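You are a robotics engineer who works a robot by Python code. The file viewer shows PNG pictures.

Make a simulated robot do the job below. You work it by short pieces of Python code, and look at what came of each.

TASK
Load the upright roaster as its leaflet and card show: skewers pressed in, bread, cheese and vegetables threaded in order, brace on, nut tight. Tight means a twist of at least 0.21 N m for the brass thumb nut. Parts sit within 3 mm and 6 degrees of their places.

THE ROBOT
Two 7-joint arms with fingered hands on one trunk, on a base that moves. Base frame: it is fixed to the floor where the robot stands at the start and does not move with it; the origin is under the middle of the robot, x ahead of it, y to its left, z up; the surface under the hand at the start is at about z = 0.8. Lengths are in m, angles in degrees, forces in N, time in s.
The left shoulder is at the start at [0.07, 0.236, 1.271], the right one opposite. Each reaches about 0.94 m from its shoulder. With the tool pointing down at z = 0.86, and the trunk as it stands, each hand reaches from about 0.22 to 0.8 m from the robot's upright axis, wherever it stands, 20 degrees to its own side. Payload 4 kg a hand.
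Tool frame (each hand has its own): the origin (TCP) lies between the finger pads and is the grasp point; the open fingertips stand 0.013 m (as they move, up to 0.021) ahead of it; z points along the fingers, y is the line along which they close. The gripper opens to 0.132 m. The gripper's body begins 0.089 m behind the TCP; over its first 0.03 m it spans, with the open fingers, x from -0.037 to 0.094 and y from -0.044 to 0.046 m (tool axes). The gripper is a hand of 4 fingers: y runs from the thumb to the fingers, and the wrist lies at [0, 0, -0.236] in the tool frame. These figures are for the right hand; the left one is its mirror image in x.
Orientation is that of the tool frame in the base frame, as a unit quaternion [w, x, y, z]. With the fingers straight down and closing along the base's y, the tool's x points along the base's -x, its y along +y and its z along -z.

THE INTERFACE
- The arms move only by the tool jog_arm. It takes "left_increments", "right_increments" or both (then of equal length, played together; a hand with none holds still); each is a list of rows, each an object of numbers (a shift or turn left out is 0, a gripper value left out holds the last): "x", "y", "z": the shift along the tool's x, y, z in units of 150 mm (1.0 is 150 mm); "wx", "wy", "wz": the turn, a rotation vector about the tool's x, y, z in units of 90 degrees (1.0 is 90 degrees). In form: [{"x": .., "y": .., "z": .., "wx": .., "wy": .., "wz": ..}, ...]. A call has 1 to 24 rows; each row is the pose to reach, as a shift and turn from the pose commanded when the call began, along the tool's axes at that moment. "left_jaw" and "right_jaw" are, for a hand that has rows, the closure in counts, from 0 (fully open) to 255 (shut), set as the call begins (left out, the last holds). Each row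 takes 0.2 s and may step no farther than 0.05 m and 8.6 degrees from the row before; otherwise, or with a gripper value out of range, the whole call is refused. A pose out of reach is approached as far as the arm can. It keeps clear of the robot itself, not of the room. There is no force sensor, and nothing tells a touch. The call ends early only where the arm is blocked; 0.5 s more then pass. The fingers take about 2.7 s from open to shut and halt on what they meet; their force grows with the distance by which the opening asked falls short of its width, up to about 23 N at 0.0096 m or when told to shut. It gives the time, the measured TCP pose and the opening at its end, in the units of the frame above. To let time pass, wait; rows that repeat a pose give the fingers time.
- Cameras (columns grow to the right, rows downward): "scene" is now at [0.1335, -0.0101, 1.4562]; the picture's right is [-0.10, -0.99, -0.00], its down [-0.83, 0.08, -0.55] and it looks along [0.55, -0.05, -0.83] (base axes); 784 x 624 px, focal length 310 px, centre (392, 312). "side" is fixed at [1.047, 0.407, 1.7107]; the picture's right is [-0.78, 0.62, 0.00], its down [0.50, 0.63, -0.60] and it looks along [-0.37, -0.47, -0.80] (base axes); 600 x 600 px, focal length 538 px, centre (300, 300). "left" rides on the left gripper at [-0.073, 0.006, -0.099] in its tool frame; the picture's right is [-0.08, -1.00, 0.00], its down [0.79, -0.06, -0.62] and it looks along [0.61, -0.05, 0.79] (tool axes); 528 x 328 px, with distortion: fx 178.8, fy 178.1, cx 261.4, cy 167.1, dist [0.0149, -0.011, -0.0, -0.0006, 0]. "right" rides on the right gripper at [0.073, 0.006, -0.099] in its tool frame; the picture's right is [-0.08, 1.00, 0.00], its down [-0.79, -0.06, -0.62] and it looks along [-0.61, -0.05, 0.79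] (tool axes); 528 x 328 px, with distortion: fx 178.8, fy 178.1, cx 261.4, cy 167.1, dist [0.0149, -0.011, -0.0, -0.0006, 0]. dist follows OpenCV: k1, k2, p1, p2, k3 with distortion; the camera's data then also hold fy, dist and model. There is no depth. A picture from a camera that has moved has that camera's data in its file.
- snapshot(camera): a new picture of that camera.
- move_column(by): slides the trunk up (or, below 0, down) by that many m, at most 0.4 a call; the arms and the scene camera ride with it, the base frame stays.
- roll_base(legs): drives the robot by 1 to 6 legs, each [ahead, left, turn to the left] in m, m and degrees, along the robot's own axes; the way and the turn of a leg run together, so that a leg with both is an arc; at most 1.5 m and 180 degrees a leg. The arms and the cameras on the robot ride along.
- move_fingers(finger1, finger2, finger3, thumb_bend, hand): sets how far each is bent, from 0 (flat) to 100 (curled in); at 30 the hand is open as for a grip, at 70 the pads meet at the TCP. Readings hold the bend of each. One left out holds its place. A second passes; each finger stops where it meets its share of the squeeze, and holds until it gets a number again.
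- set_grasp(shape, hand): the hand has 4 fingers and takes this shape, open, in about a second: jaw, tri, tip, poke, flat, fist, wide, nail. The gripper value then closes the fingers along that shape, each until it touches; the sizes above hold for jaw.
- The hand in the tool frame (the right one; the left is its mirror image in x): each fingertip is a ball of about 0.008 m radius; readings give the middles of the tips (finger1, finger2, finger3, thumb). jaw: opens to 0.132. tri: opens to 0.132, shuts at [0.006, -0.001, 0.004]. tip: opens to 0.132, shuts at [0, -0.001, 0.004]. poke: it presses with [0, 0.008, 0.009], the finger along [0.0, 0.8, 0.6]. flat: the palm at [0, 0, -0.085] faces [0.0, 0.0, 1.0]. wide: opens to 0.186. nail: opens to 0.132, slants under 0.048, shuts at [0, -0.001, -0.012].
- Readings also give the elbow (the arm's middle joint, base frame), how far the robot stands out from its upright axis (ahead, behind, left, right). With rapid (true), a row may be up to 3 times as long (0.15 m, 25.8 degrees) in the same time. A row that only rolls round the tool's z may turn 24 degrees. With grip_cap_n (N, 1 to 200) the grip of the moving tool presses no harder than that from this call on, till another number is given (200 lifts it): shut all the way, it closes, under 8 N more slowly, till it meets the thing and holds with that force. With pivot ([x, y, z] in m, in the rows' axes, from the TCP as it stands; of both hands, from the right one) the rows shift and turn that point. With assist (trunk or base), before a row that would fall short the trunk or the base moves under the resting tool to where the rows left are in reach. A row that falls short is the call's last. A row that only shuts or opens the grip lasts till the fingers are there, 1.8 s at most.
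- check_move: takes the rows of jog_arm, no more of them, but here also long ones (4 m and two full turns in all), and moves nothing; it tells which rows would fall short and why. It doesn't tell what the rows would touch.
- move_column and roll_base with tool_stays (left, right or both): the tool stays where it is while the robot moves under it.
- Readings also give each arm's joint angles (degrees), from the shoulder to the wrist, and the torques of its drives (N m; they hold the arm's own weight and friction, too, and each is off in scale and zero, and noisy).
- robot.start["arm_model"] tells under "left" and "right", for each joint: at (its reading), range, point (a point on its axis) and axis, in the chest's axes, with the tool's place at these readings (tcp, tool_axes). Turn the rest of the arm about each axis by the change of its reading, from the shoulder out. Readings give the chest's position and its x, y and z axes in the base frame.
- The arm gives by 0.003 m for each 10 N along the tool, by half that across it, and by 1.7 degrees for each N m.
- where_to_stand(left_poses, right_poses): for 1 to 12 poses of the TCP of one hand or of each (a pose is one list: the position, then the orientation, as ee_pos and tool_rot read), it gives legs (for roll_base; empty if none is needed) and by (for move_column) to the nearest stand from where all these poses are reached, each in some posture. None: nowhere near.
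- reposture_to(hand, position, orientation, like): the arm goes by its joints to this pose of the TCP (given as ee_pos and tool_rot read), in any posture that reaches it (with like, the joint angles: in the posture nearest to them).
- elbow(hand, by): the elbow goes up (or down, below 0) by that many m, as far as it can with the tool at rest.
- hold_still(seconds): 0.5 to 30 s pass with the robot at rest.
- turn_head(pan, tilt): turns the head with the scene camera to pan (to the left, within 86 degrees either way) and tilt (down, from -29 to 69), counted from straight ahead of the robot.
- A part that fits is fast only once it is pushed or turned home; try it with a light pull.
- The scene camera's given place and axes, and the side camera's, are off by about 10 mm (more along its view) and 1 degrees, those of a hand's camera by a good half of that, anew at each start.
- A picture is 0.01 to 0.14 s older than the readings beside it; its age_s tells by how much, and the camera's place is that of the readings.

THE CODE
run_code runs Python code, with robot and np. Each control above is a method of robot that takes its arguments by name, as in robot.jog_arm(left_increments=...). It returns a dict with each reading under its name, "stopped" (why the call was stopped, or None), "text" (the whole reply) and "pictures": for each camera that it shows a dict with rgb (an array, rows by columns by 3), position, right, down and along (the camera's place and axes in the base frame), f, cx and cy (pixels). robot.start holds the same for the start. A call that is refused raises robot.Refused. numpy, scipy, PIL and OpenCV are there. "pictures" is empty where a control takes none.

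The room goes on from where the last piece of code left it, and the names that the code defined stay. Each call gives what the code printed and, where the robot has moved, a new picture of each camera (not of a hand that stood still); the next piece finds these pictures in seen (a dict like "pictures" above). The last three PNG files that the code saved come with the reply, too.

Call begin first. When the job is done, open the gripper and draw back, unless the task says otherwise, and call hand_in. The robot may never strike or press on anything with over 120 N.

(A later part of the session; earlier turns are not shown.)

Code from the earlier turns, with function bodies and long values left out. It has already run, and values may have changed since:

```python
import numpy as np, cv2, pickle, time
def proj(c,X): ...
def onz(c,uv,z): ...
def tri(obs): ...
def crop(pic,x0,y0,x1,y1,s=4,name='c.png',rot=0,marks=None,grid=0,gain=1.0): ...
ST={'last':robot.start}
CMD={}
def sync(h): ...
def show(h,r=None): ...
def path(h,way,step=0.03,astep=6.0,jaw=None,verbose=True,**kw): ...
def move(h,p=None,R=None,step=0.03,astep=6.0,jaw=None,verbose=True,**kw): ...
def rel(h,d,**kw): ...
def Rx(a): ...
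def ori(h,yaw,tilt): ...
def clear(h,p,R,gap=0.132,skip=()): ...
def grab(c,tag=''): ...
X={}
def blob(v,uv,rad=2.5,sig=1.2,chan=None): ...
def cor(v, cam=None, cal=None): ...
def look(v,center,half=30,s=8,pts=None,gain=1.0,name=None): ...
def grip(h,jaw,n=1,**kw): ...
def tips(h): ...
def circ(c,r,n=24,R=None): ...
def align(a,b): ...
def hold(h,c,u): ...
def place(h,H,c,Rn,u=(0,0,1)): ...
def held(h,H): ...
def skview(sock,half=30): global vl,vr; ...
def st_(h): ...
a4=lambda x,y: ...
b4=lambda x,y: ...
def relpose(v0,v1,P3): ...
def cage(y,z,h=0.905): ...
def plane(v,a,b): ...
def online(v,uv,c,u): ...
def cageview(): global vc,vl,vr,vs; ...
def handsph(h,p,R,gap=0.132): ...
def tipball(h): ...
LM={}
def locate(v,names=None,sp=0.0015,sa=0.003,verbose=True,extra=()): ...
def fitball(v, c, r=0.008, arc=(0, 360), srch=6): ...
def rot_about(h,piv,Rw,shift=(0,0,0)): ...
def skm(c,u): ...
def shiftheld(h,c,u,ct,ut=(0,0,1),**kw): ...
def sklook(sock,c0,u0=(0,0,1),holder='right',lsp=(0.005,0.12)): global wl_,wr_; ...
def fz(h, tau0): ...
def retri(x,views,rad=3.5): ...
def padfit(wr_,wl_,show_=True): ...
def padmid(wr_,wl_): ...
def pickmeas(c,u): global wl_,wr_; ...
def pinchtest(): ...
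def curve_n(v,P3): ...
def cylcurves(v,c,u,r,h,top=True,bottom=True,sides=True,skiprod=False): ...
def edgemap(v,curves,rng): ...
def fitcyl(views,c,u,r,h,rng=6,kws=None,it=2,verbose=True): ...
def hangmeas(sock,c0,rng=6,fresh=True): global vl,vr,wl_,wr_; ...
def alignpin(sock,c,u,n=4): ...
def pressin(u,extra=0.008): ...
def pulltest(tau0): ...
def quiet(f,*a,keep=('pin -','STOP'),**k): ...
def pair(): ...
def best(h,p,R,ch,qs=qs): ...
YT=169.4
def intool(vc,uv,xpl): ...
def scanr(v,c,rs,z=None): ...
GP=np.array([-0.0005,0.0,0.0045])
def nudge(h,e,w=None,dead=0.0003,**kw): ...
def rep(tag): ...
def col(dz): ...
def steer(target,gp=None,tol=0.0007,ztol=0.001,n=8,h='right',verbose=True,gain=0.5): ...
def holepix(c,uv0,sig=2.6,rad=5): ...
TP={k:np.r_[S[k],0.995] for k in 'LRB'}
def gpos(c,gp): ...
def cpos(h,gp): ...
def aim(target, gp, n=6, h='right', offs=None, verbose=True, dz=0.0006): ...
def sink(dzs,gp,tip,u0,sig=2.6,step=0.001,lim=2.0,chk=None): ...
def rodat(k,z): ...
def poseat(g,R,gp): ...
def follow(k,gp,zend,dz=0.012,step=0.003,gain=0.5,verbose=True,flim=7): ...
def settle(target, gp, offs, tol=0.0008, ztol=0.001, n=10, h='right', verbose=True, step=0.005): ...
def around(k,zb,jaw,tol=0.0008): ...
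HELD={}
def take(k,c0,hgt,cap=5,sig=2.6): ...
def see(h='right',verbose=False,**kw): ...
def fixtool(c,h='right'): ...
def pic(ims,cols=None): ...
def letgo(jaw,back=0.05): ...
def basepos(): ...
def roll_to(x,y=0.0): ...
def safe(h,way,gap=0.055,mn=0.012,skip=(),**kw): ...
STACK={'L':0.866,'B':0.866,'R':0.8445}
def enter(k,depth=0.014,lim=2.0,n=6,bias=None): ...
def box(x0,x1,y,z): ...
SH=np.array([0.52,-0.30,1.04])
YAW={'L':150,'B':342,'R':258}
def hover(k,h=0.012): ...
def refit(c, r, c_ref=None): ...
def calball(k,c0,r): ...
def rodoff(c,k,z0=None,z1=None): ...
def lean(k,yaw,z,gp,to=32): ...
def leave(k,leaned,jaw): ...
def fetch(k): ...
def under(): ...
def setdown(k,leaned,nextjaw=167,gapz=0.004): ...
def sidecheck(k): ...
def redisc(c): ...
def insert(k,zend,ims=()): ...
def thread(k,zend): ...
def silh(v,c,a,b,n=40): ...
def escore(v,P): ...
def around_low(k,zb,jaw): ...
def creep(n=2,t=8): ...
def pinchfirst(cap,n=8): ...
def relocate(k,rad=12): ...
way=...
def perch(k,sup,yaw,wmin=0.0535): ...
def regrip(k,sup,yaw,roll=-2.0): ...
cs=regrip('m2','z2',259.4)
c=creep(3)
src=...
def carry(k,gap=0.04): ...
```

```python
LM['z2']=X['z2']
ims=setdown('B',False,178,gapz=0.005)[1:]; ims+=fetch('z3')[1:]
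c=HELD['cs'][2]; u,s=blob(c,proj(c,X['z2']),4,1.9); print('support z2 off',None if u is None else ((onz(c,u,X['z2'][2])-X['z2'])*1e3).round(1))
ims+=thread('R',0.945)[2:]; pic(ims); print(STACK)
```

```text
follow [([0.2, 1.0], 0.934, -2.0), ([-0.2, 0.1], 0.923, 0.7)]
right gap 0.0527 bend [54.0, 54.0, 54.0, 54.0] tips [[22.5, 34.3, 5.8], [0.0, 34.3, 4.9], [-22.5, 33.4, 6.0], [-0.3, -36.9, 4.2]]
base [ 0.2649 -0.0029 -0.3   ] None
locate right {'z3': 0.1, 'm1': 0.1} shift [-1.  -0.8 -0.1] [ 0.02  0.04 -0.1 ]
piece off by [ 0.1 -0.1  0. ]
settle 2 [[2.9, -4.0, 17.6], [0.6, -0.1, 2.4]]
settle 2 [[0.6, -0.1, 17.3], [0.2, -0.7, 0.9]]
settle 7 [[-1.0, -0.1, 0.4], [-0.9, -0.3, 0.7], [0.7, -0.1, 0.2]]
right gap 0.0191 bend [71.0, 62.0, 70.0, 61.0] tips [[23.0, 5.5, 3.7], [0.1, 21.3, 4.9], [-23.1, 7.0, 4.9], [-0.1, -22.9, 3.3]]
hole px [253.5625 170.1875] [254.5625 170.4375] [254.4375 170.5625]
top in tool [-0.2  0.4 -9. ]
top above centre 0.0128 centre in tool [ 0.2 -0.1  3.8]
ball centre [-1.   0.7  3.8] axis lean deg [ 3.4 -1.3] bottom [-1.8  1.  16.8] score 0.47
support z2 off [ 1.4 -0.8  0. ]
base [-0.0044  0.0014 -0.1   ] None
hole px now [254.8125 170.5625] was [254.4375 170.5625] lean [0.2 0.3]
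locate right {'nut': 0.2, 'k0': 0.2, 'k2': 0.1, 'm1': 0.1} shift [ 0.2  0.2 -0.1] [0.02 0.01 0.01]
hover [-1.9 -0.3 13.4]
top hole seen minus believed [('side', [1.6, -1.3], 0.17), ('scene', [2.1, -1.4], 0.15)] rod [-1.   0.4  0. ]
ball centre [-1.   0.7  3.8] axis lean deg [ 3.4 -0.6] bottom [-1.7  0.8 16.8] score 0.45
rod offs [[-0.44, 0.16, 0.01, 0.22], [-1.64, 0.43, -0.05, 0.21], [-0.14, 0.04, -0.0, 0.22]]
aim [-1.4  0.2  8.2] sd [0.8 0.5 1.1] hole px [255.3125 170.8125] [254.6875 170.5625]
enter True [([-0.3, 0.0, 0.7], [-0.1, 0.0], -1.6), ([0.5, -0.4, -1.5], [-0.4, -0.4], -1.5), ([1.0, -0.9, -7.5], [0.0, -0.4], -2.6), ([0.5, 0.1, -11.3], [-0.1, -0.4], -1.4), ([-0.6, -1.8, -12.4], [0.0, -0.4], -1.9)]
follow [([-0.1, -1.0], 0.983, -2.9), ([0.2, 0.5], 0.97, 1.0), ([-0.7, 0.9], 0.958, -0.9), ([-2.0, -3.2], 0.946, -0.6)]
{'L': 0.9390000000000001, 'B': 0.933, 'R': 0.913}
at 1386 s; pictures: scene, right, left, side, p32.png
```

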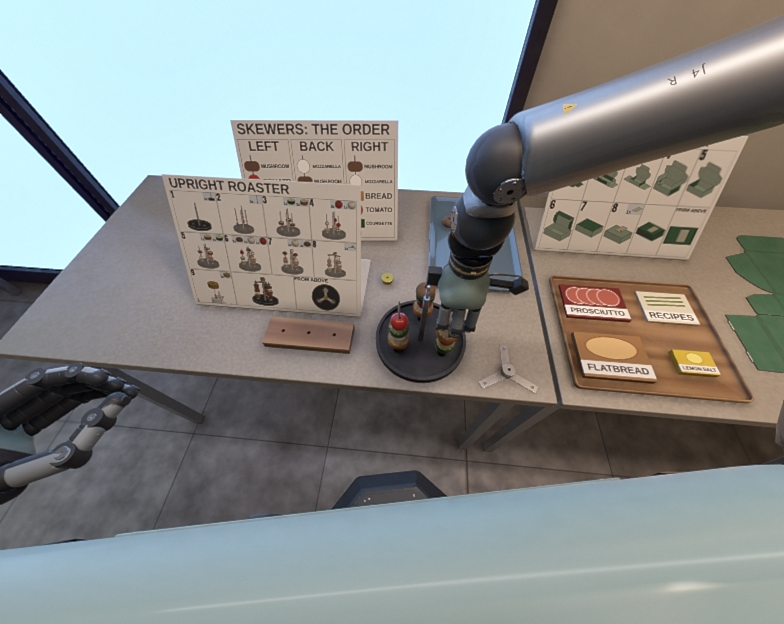

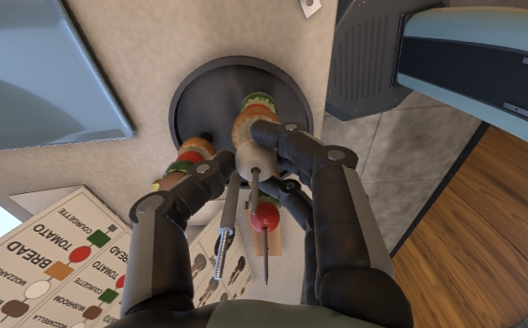

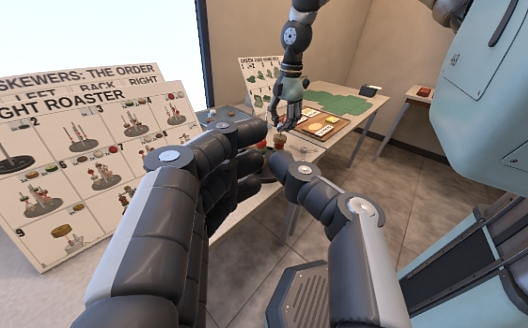

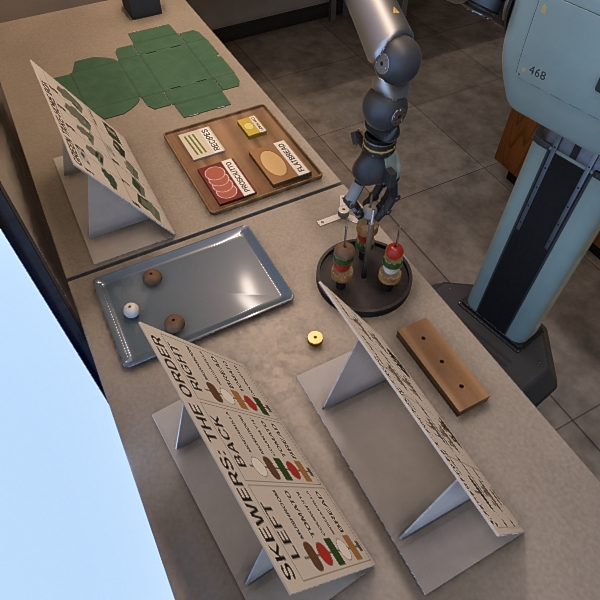

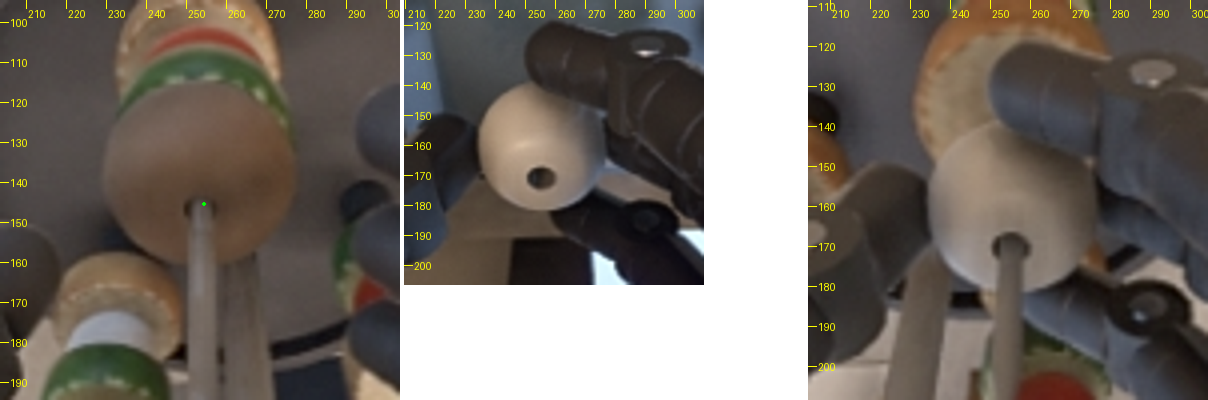

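```python
ims=setdown('R',False,166)[1:]; print(STACK)
s_=open('lib10.py').read(); s_=s_[s_.rindex('def perch'):s_.rindex('def regrip')].replace('Rx(-1.8)','Rx(-3.0)'); open('lib10.py','a').write('\n'+s_); exec(s_)
def tray_state(ks):
    vd=locate(cor(grab('side')),names=[n for n in LM if n[0] in 'nbhk'] +['m3'],verbose=False)
    for k in ks:
        u,s=blob(vd,proj(vd,X[k]),3,1.2); print(k,'side says moved',None if u is None else ((onz(vd,u,X[k][2])-X[k])*1e3).round(1))
tray_state(['m1','m3','z2'])
roll_to(0.255); sync('right')
safe('right',[(np.r_[X['m1'][:2]+[0.02,-0.02],0.96],ori('right',215,0)),(np.r_[X['m1'][:2]+[0.02,-0.02],0.90],ori('right',259.4,0))],gap=0.048,astep=8)
c=relocate('z2',5); c=relocate('m1',5)
cs=perch('m1','z2',259.4)
pic(ims+[crop(x,210,110,300,200,3,None,grid=10,gain=1.3) for x in cs[1::3]]+[look(cor(grab('side')),X['z2'],22,6,gain=1.3)])
```

```text
follow [([1.0, 3.8], 0.934, -2.0), ([1.6, -1.1], 0.93, -0.4)]
right gap 0.05 bend [55.0, 54.0, 55.0, 55.0] tips [[22.6, 31.2, 4.9], [-0.5, 33.2, 5.8], [-23.4, 32.1, 4.5], [0.0, -34.9, 3.9]]
{'L': 0.9390000000000001, 'B': 0.933, 'R': 0.9390000000000001}
m1 side says moved [ 0.4 -1.   0. ]
m3 side says moved [0.1 0.4 0. ]
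z2 side says moved [ 0.6  0.1 -0. ]
base [ 0.254  -0.0025  0.2   ] None
locate right {'nut': 0.1, 'm1': 0.1} shift [-0.2 -0.9 -0.1] [ 0.02  0.07 -0.12]
z2 moved [ 0.9 -0.4  0. ] 0.22
locate right {'nut': 0.1, 'z2': 0.1} shift [-0.3 -1.1  0.1] [ 0.01  0.06 -0.14]
m1 moved [0.1 0.1 0. ] 0.41
floor [([0.6, -0.4], 0.8151, 3.0), ([0.5, -0.3], 0.8149, 2.7), ([0.5, -0.3], 0.8153, 3.4)]
right gap 0.0293 bend [68.0, 59.0, 65.0, 58.0] tips [[23.3, 10.6, 5.6], [0.3, 26.8, 4.8], [-23.3, 14.8, 6.6], [-0.3, -29.9, 2.7]]
hole px [255.4375 168.5625] [254.9375 168.5625] F [-0.7 -0.7  5. ] z 0.8163
over support [ 1.3 -1.2  8.9] [255.5625 167.9375]
release at [-2.5 -2.5  1. ] held for 2.9
right gap 0.0476 bend [56.0, 55.0, 56.0, 55.0] tips [[23.3, 31.5, 5.0], [-0.1, 32.0, 4.8], [-23.0, 32.4, 5.0], [0.4, -33.6, 3.5]]
at 1416 s; pictures: scene, right, left, side, p33.png
```

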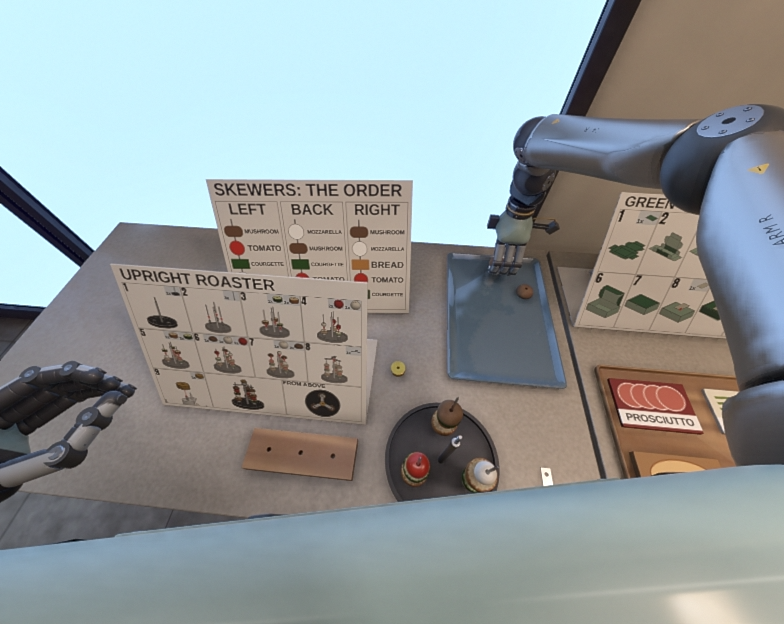

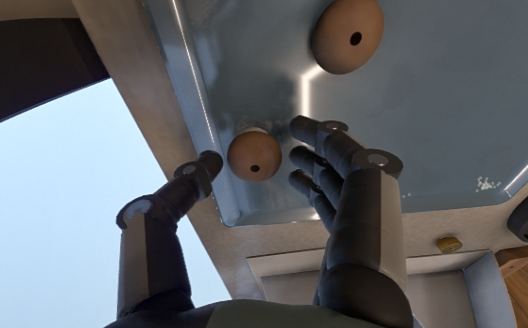

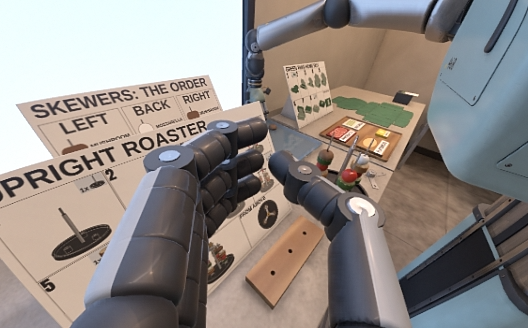

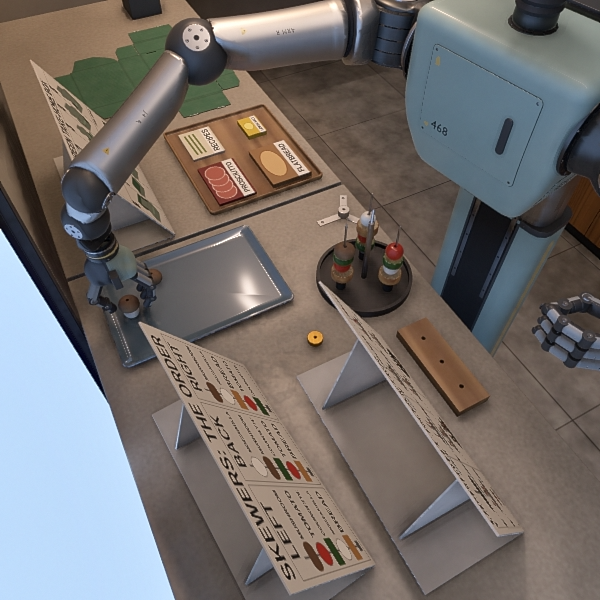

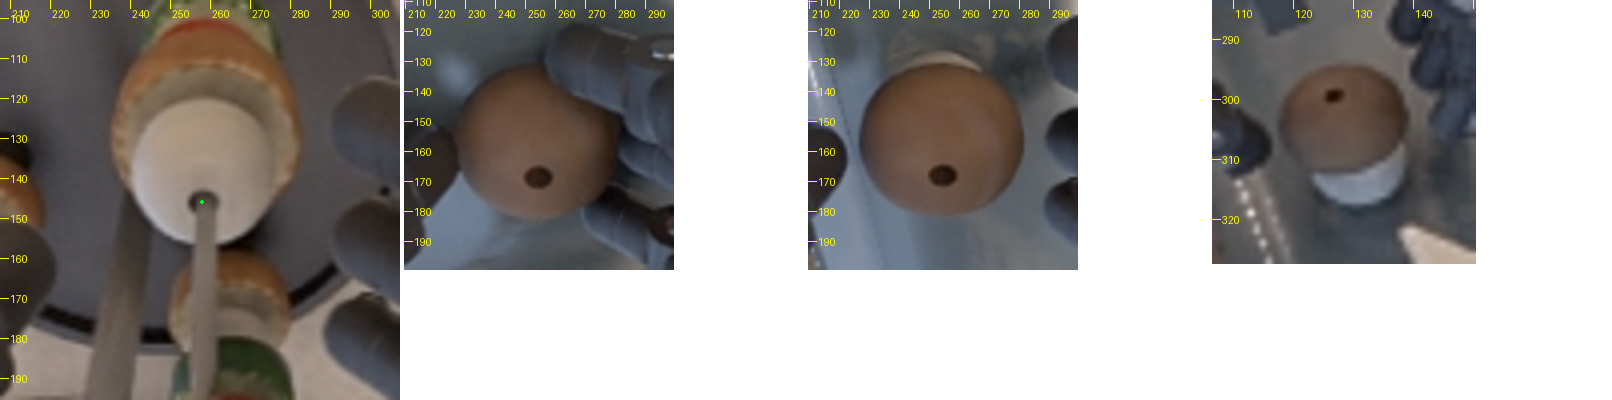

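```python
cs=regrip('m1','z2',259.4); c=creep(2)
pic([crop(x,210,110,300,200,3,None,grid=10,gain=1.3) for x in cs+[c]]+[look(cor(grab('side')),X['z2'],22,6,gain=1.3)])
```

```text
locate right {'m3': 0.0} shift [ 0.9  0.3 -0.4] [ 0.01 -0.03 -0.01]
top [ 0.9093 -0.3253  0.852 ] tri (array([ 0.9094, -0.3258,  0.8525]), [[-0.2, 0.0], [0.1, -0.0]])
settle 2 [[0.6, -0.4, 5.3], [0.1, 0.6, 0.1]]
right gap 0.0295 bend [67.0, 59.0, 66.0, 58.0] tips [[23.4, 13.4, 5.1], [-1.1, 27.2, 4.7], [-22.9, 15.3, 5.5], [-0.5, -29.0, 4.4]]
hole px [254.5625 171.3125] [256.4375 171.6875] [255.5625 171.8125]
top in tool [ -0.5   1.2 -10.1] axis [ 0.0008  0.0389 -0.9992]
1420.4 [255.5625 171.8125] [ 13.4  27.2  15.3 -29. ]
1429.8 [256.5625 171.5625] [ 13.5  27.2  16.  -28.1]
1439.0 [256.5625 171.6875] [ 12.6  27.2  16.  -28.1]
at 1439 s; pictures: scene, right, side, p34.png
```

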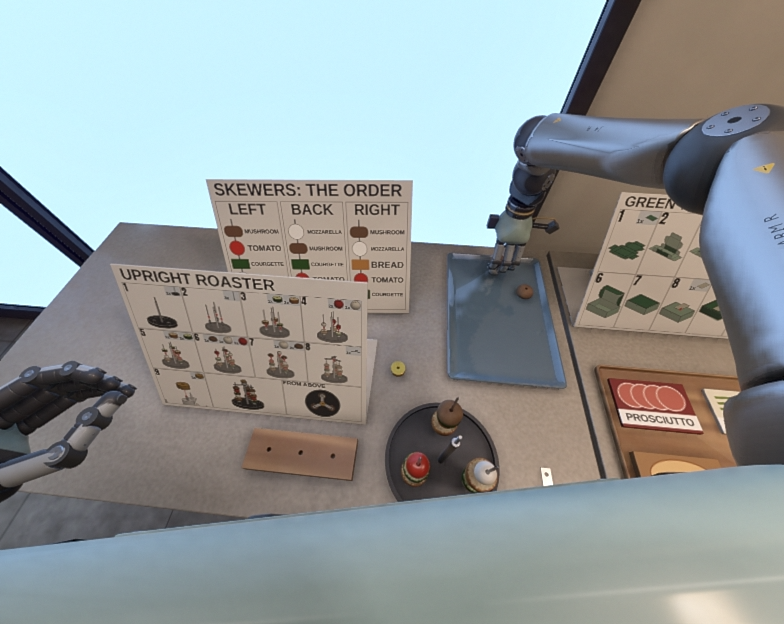

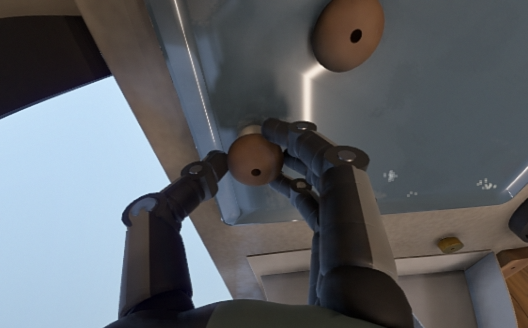

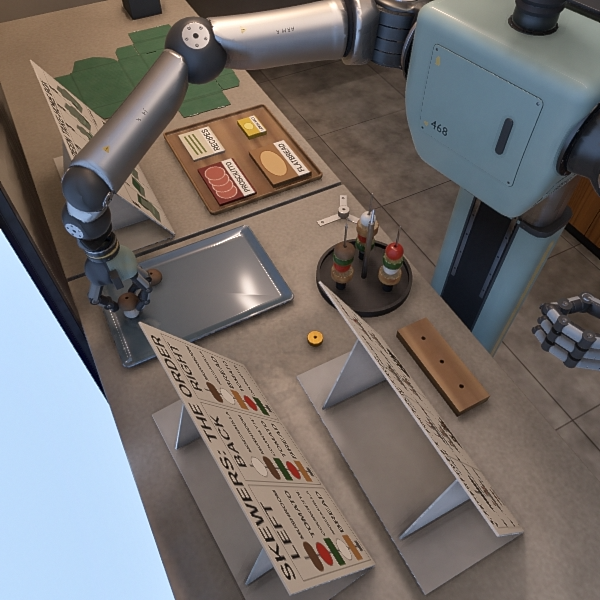

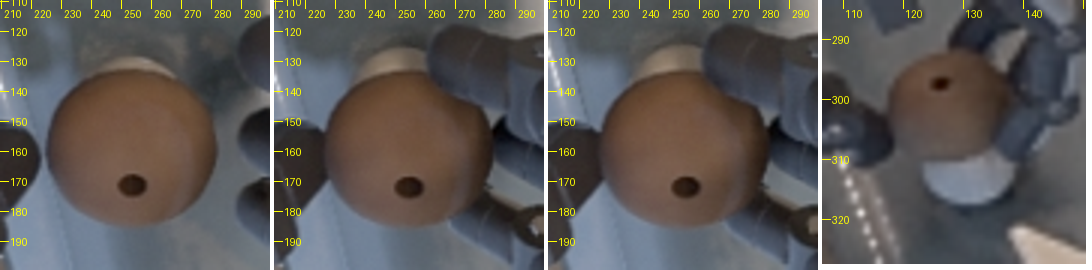

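```python
redisc(see()); pic(thread('L',0.96))
```

```text
base [-0.0025  0.005  -0.3   ] None
hole px now [255.5625 172.3125] was [256.5625 171.6875] lean [0.2 0.2]
locate right {'brace': 0.3, 'hL': 0.4, 'hB': 0.3, 'k0': 0.2, 'k1': 0.2, 'k2': 0.2} shift [ 0.6 -0.3 -0.6] [-0.16  0.02  0.27]
hover [ 2.8  0.1 11.5]
top hole seen minus believed [('scene', [-1.4, -2.8], 0.29)] rod [ 0.4  0.6 -0. ]
rod offs [[-0.15, -0.23, 0.0, 0.29], [-0.22, -0.31, 0.0, 0.29], [1.56, 2.38, 0.02, 0.33]]
aim [0.5 0.3 5.4] sd [0.4 0.4 0.5] hole px [255.1875 172.3125] [254.8125 172.3125]
enter True [([0.7, 1.1, 0.1], [0.0, 0.0], -0.1), ([0.5, 0.3, -3.3], [-0.4, 0.0], 0.1), ([-0.3, -0.2, -7.7], [0.0, 0.0], -1.5), ([0.8, -1.3, -10.5], [0.1, 0.0], -1.7), ([1.6, -0.2, -14.6], [-0.2, 0.0], -0.7)]
follow [([-0.8, 0.1], 0.975, -0.7), ([0.0, 1.8], 0.962, 0.5)]
at 1462 s; pictures: scene, right, left, side, p35.png
```

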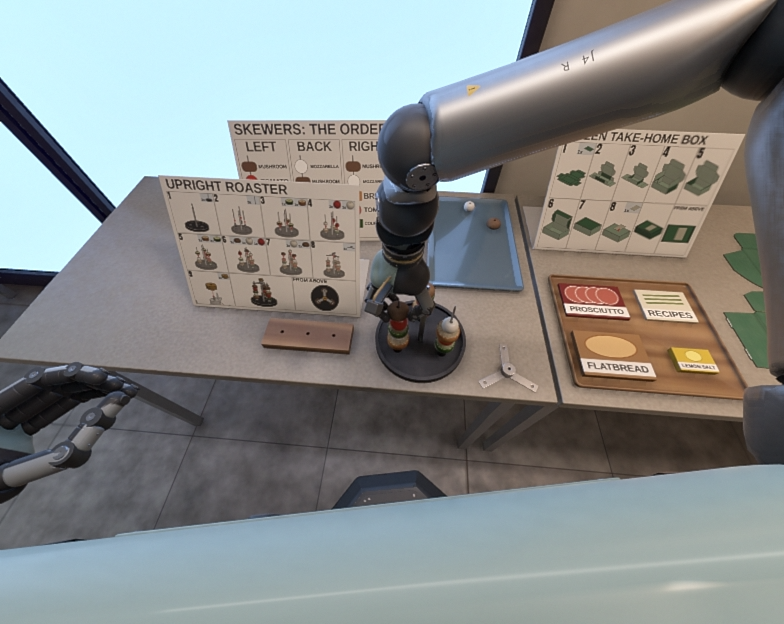

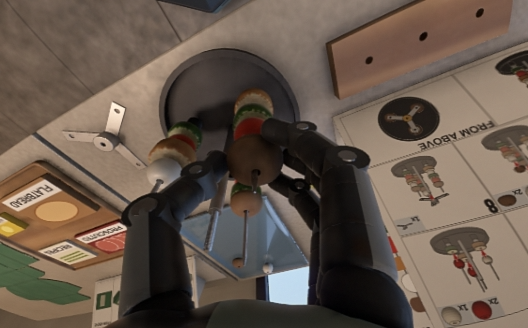

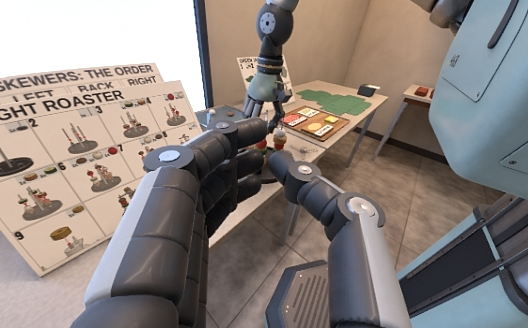

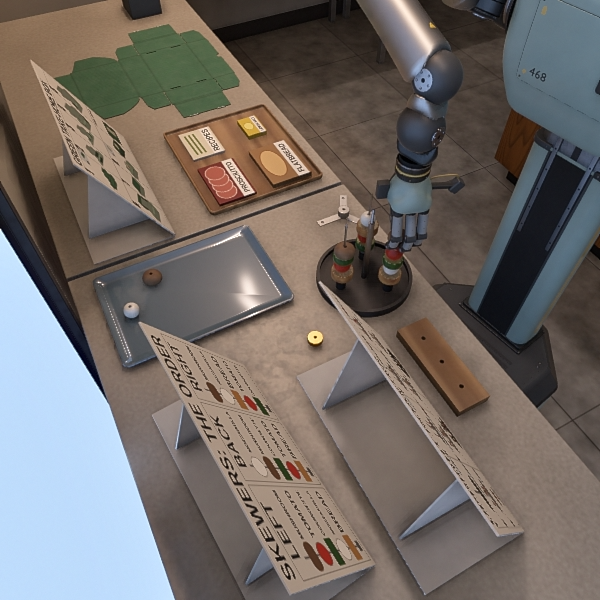

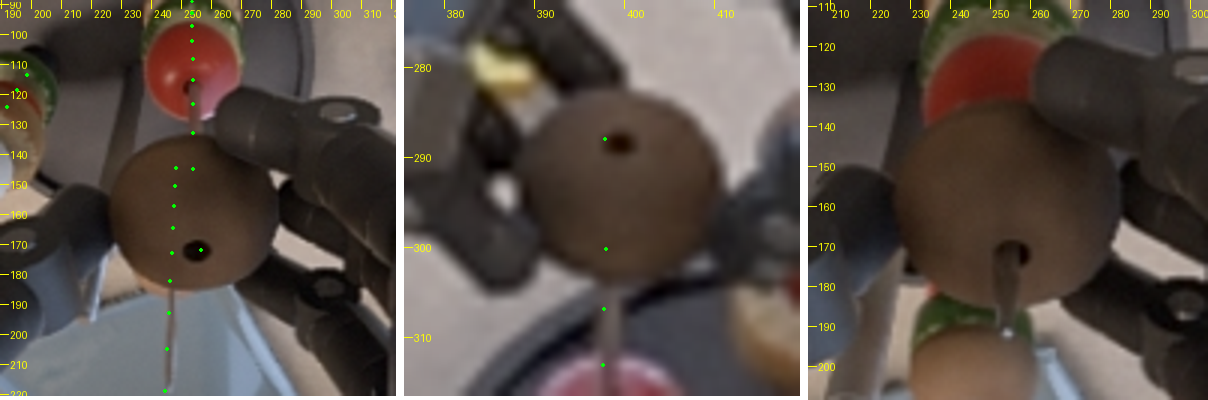

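```python
LM['z2']=X['z2']
ims=setdown('L',False,166,gapz=0.003)[1:]; print(STACK)
tray_state(['m3','z2'])
roll_to(0.255); sync('right')
safe('right',[(np.r_[X['m3'][:2]+[0.02,0.02],0.96],ori('right',205,0)),(np.r_[X['m3'][:2]+[0.02,0.02],0.90],ori('right',235,0))],gap=0.048,astep=8,mn=0.02)
c=relocate('z2',5)
print(clear('right',np.r_[X['m3'][:2],0.82],ori('right',235,0),0.048))
cs=perch('m3','z2',235)
pic(ims+[crop(x,210,110,300,200,3,None,grid=10,gain=1.3) for x in cs[1::3]]+[look(cor(grab('side')),X['z2'],22,6,gain=1.3)])
```

```text
follow [([0.8, 0.7], 0.951, -1.4), ([0.6, 0.3], 0.947, -0.1)]
right gap 0.0533 bend [54.0, 54.0, 54.0, 54.0] tips [[22.7, 34.0, 5.3], [0.8, 35.0, 5.7], [-22.3, 33.4, 5.4], [-0.1, -37.3, 2.6]]
{'L': 0.9590000000000001, 'B': 0.933, 'R': 0.9390000000000001}
m3 side says moved [0.1 0.3 0. ]
z2 side says moved [-0.8  0.4  0. ]
base [0.2511 0.0007 0.6   ] None
locate right {'m3': 0.1, 'nut': 0.1} shift [ 0.5 -0.7  0.8] [ 0.14  0.08 -0.26]
z2 moved [-0.9  0.6  0. ] 0.24
{'post': np.float64(0.388374366133457), 'leaf': np.float64(0.3503910441725703), 'card': np.float64(0.2338307365394701), 'green': np.float64(0.04459313131481744), 'rim': np.float64(0.2967102503313792), 'skR': np.float64(0.4004574769307357), 'skL': np.float64(0.4411978800760714), 'skB': np.float64(0.3409035292480618), 'table': np.float64(0.005999999999999894)}
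floor [([0.1, 0.1], 0.8164, 8.4)]
right gap 0.0299 bend [68.0, 60.0, 67.0, 57.0] tips [[23.1, 10.8, 6.2], [-0.1, 25.3, 6.4], [-23.6, 14.7, 5.6], [-0.5, -31.1, 3.3]]
hole px [254.8125 167.5625] [252.5625 167.3125] F [-2.  -0.8  8.1] z 0.8152
over support [-0.2  2.3  9.2] [253.3125 166.8125]
release at [-0.6  1.3 -0.1] held for 3.0
right gap 0.0479 bend [56.0, 56.0, 56.0, 55.0] tips [[22.2, 31.7, 5.7], [-0.7, 31.1, 5.4], [-22.5, 31.9, 5.9], [-0.1, -34.4, 2.7]]
at 1490 s; pictures: scene, right, left, side, p36.png
```

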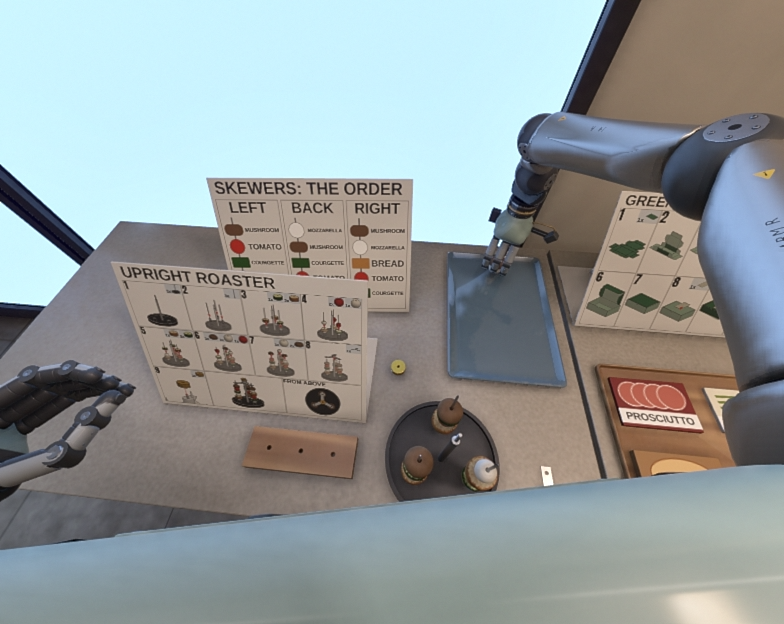

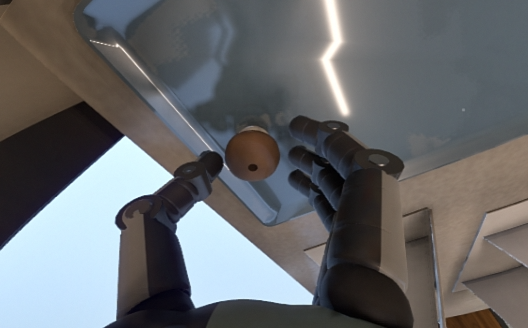

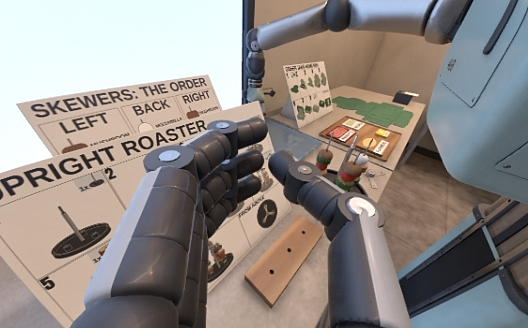

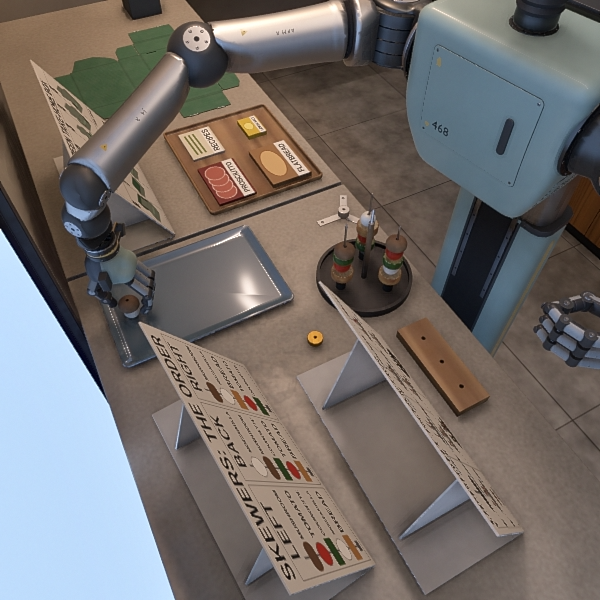

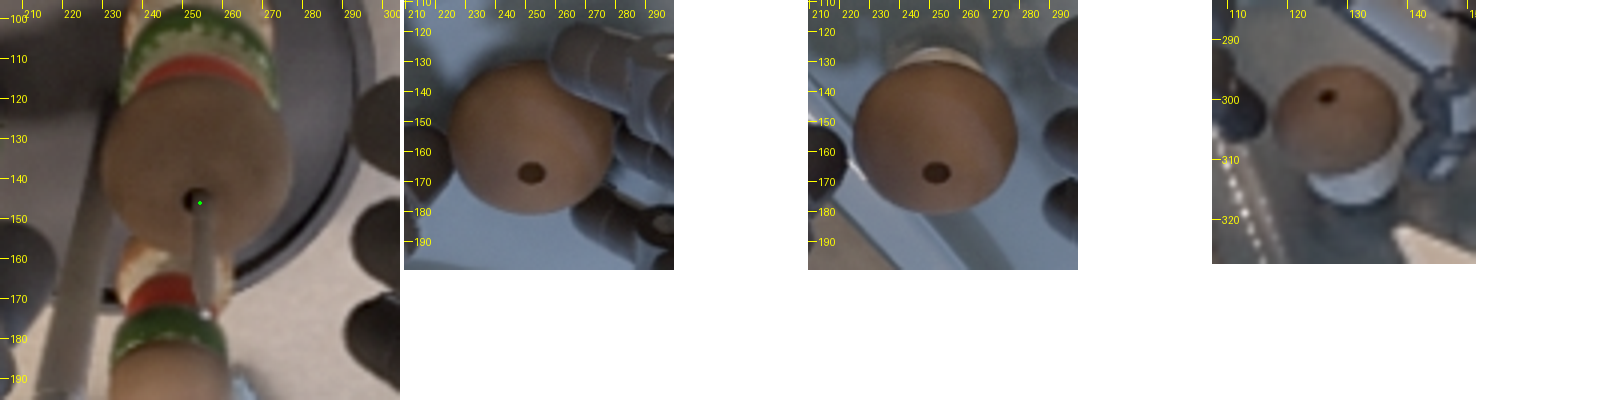

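```python
cs=regrip('m3','z2',235); c=creep(2)
pic([crop(x,210,110,300,200,3,None,grid=10,gain=1.3) for x in cs+[c]]+[look(cor(grab('side')),X['z2'],22,6,gain=1.3)])
```

```text
locate: no landmarks
top [ 0.9087 -0.3233  0.852 ] tri (array([ 0.9091, -0.3242,  0.8531]), [[-1.2, 0.5], [0.5, -0.0]])
settle 2 [[-1.4, 0.6, 5.3], [-0.4, -0.6, -0.4]]
right gap 0.0295 bend [67.0, 59.0, 67.0, 58.0] tips [[22.0, 14.1, 4.9], [0.5, 26.1, 4.7], [-22.3, 14.0, 6.0], [0.4, -30.5, 3.3]]
hole px [254.5625 173.1875] [254.3125 171.5625] [254.3125 171.5625]
top in tool [  0.2   0.4 -10.6] axis [ 0.0035  0.0334 -0.9994]
1495.0 [254.3125 171.5625] [ 14.1  26.1  14.  -30.5]
1504.4 [253.5625 171.3125] [ 14.1  26.1  14.  -29.9]
1513.9 [253.6875 171.3125] [ 14.1  26.1  14.  -29.9]
at 1514 s; pictures: scene, right, side, p37.png
```

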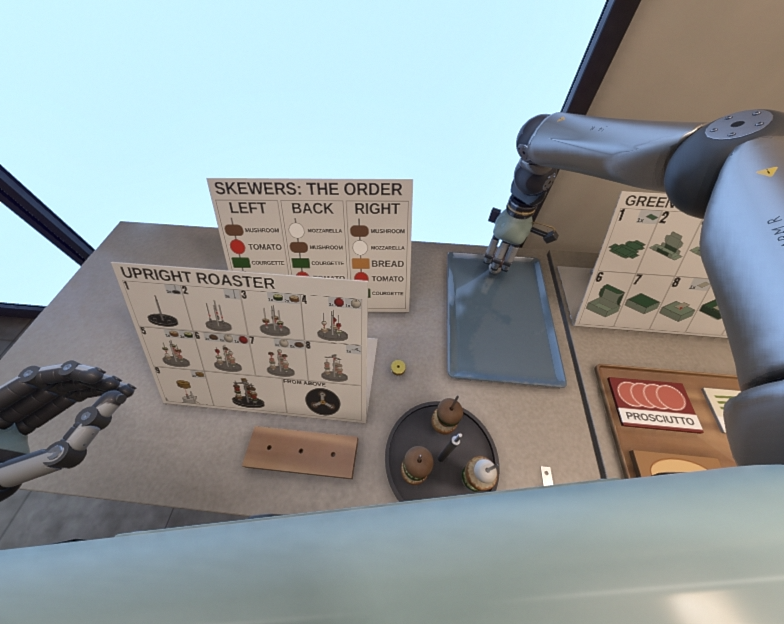

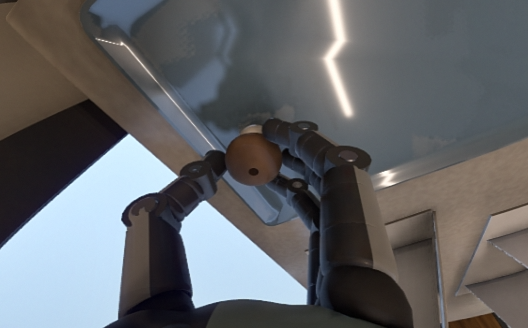

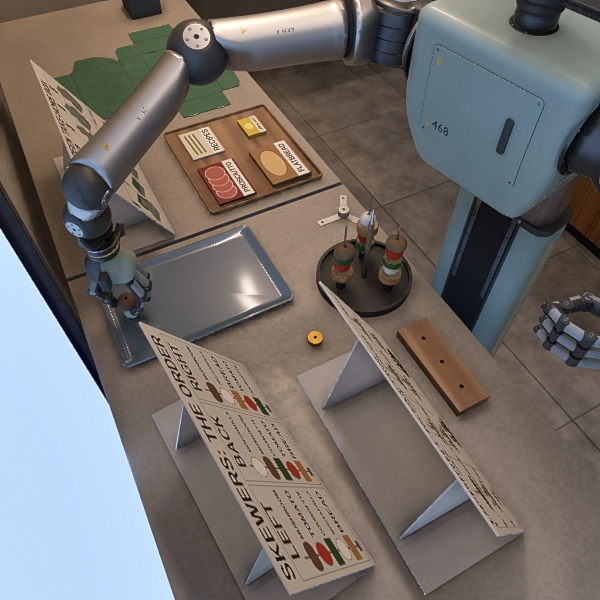

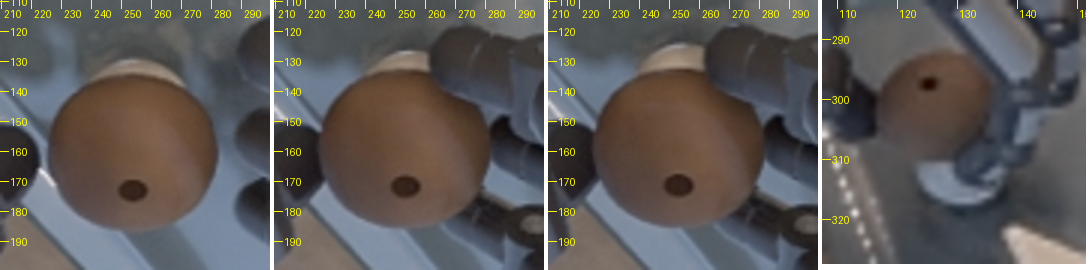

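```python
redisc(see()); carry('R'); ims=hover('R',0.009); redisc(see()); sidecheck('R'); rel('right',[0,0,-0.001],verbose=False); sidecheck('R'); pic(ims)
```

```text
base [ 0.009 -0.001 -0.3  ] None
hole px now [253.3125 171.4375] was [253.5625 171.3125] lean [ 0.2 -0.3]
locate right {'nut': 0.1, 'k2': 0.1} shift [-0.  -0.5 -0. ] [-0.07 -0.02  0.04]
hover [0.9 2.8 8.1]
top hole seen minus believed [('side', [1.8, -0.9], 0.22), ('scene', [1.6, 1.1], 0.18)] rod [-0.4  0.1  0. ]
top hole seen minus believed [('side', [1.1, -1.7], 0.21), ('scene', [1.7, 0.5], 0.17)] rod [-0.5  0.2  0. ]
at 1524 s; pictures: scene, right, left, side, p38.png
```

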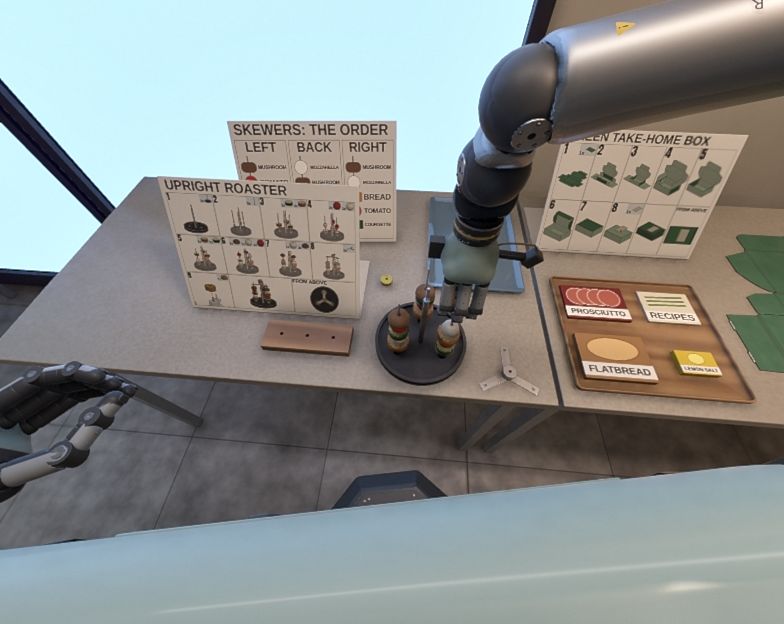

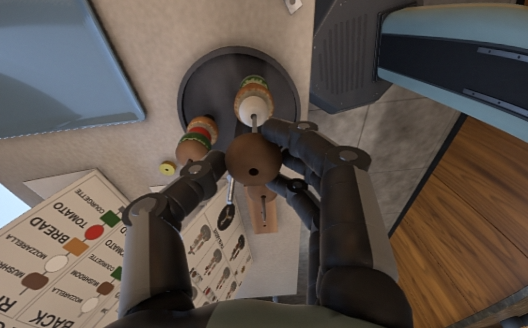

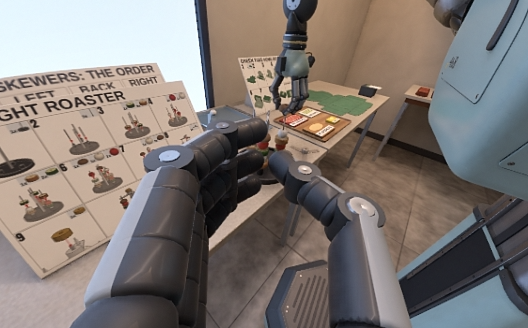

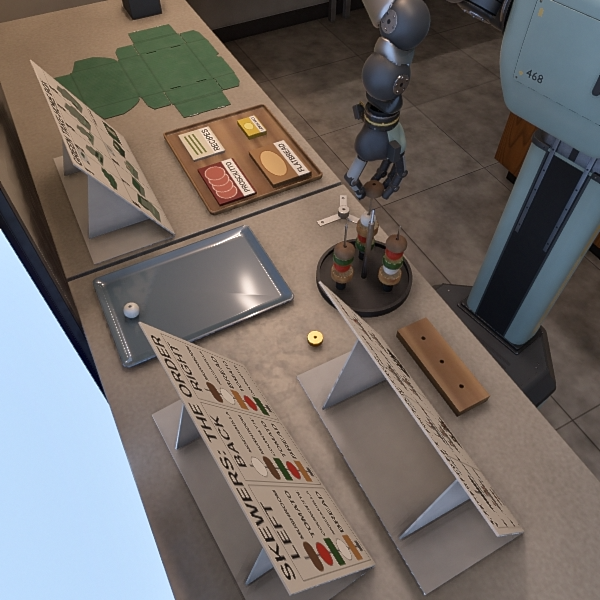

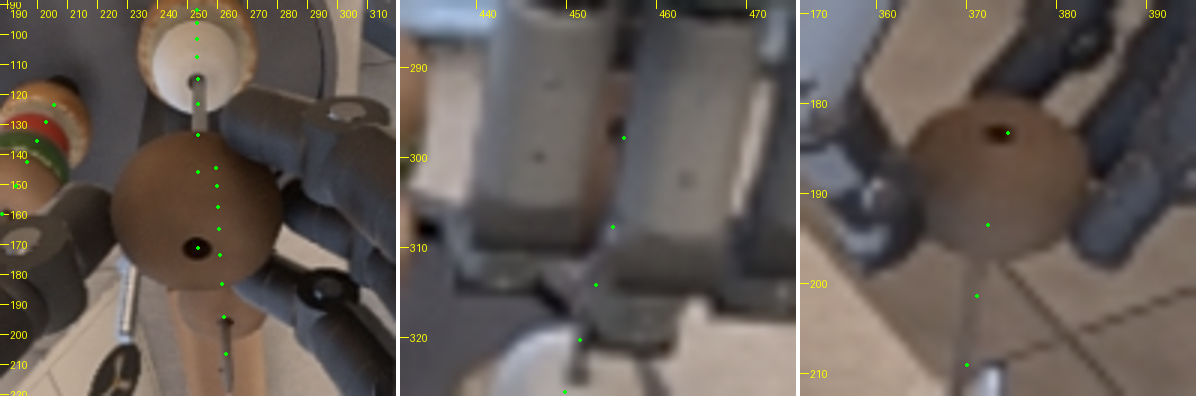

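```python
pic(insert('R',0.96))
```

```text
rod offs [[-0.47, 0.14, -0.0, 0.32], [-0.36, 0.11, 0.0, 0.31], [-0.38, 0.11, -0.0, 0.32]]
aim [ 0.1 -1.   6.1] sd [0.1 0.6 0.4] hole px [253.3125 171.3125] [253.3125 171.4375]
enter True [([0.1, 1.1, 2.0], [0.1, 0.1], -1.7), ([-0.4, 1.2, -3.2], [0.0, 0.0], -3.2), ([0.5, 1.5, -6.7], [0.0, 0.1], -1.8), ([0.0, -0.4, -9.7], [-0.1, 0.0], -0.9), ([0.5, -0.6, -13.2], [0.1, 0.1], -1.4)]
follow [([-0.4, -0.7], 0.976, -0.8), ([-0.9, 0.3], 0.963, -1.5), ([-0.0, -0.3], 0.959, 0.5)]
at 1538 s; pictures: scene, right, side, p39.png
```

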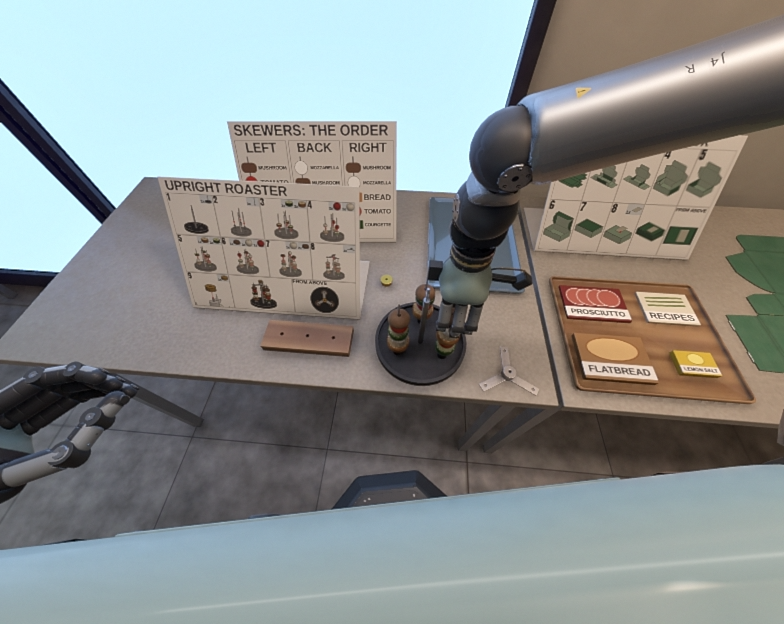

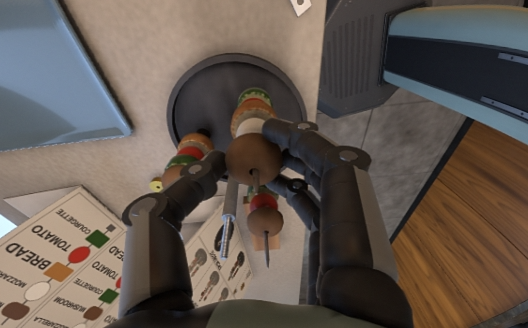

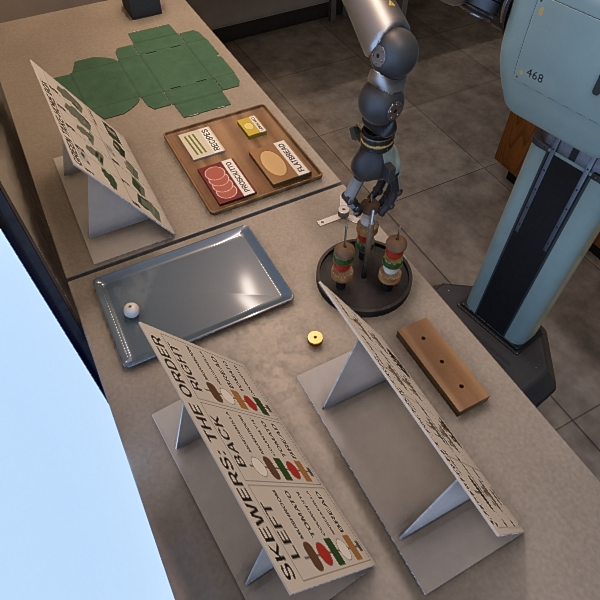

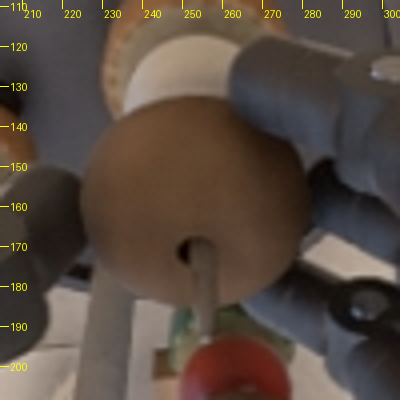

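```python
ims=setdown('R',False,178,gapz=0.003)[1:]; print(STACK); sync('right')
vd=locate(cor(grab('side')),verbose=True); u,s=blob(vd,proj(vd,X['z2']),3,1.2); x=onz(vd,u,X['z2'][2]); print(((x-X['z2'])*1e3).round(1)); X['z2']=x; LM['z2']=x
ims+=fetch('z2')[1:]; ims+=thread('B',0.962)[1:]; pic(ims)
```

```text
follow [([1.1, 0.6], 0.944, -2.3)]
right gap 0.0525 bend [54.0, 54.0, 54.0, 54.0] tips [[22.9, 34.3, 5.4], [0.4, 34.6, 5.3], [-23.6, 34.3, 4.6], [0.2, -36.0, 3.6]]
{'L': 0.9590000000000001, 'B': 0.933, 'R': 0.9590000000000001}
locate side {'nut': 0.1, 'brace': 0.1, 'hB': 0.2, 'hR': 0.2, 'k0': 0.1, 'k1': 0.2, 'k2': 0.2} shift [-0.   0.2  0. ] [0.01 0.02 0.03]
[0.2 0.2 0. ]
base [0.25   0.0069 0.4   ] None
locate right {'z2': 0.1} shift [-1.7 -1.2 -0.7] [-0.03  0.06 -0.02]
piece off by [0.1 0.  0. ]
settle 2 [[4.3, -10.2, 23.6], [-0.7, 0.6, -2.5]]
settle 2 [[-0.6, 0.7, 12.5], [0.7, 1.2, -0.4]]
settle 3 [[0.7, 1.2, 14.5], [1.1, 0.2, 0.7], [0.4, 0.1, 0.4]]
right gap 0.0177 bend [72.0, 61.0, 70.0, 62.0] tips [[22.8, 3.0, 3.6], [0.3, 21.8, 5.1], [-23.7, 7.1, 4.4], [-0.4, -22.4, 2.9]]
hole px [253.5625 170.4375] [254.9375 170.3125] [255.5625 169.5625]
top in tool [ 0.5  1.3 -8.9]
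top above centre 0.0125 centre in tool [-0.1 -0.1  3.7]
ball centre [0.1 1.5 3.7] axis lean deg [ 1.7 -1.2] bottom [-0.3  1.8 16.7] score 0.37
base [-0.0042  0.004  -0.6   ] None
hole px now [255.5625 170.4375] was [255.5625 169.5625] lean [-0.2  0.3]
locate right {'nut': 0.4, 'brace': 0.5, 'hB': 0.2, 'k0': 0.3, 'k1': 0.3} shift [-0.1 -0.5  0.1] [-0.08 -0.03  0.03]
hover [ 0.  -3.6 12. ]
top hole seen minus believed [('side', [0.1, 1.0], 0.25), ('scene', [-1.4, 1.2], 0.28)] rod [0. 0. 0.]
ball centre [-0.   1.4  3.7] axis lean deg [-1.  -0.8] bottom [ 0.2  1.5 16.7] score 0.45
rod offs [[0.0, 0.0, 0.0, 0.0], [0.0, 0.0, 0.0, 0.0], [0.0, 0.0, 0.0, 0.0]]
aim [-0.1  1.5  4.5] sd [0.3 0.9 0.5] hole px [255.5625 170.4375] [255.5625 170.4375]
enter True [([-0.1, -0.5, 1.2], [0.0, 0.0], -2.9), ([-1.1, -1.0, -3.9], [1.0, -0.9], -1.4), ([0.8, -0.8, -7.4], [1.0, -0.9], -1.6), ([-1.0, -0.9, -10.3], [1.0, -0.9], -2.7), ([0.4, -0.3, -13.4], [1.0, -0.9], -2.4)]
follow [([0.6, 0.9], 0.982, -2.0), ([0.5, 0.7], 0.969, 1.1), ([-0.5, 0.1], 0.962, 0.0)]
at 1589 s; pictures: scene, right, left, side, p40.png
```

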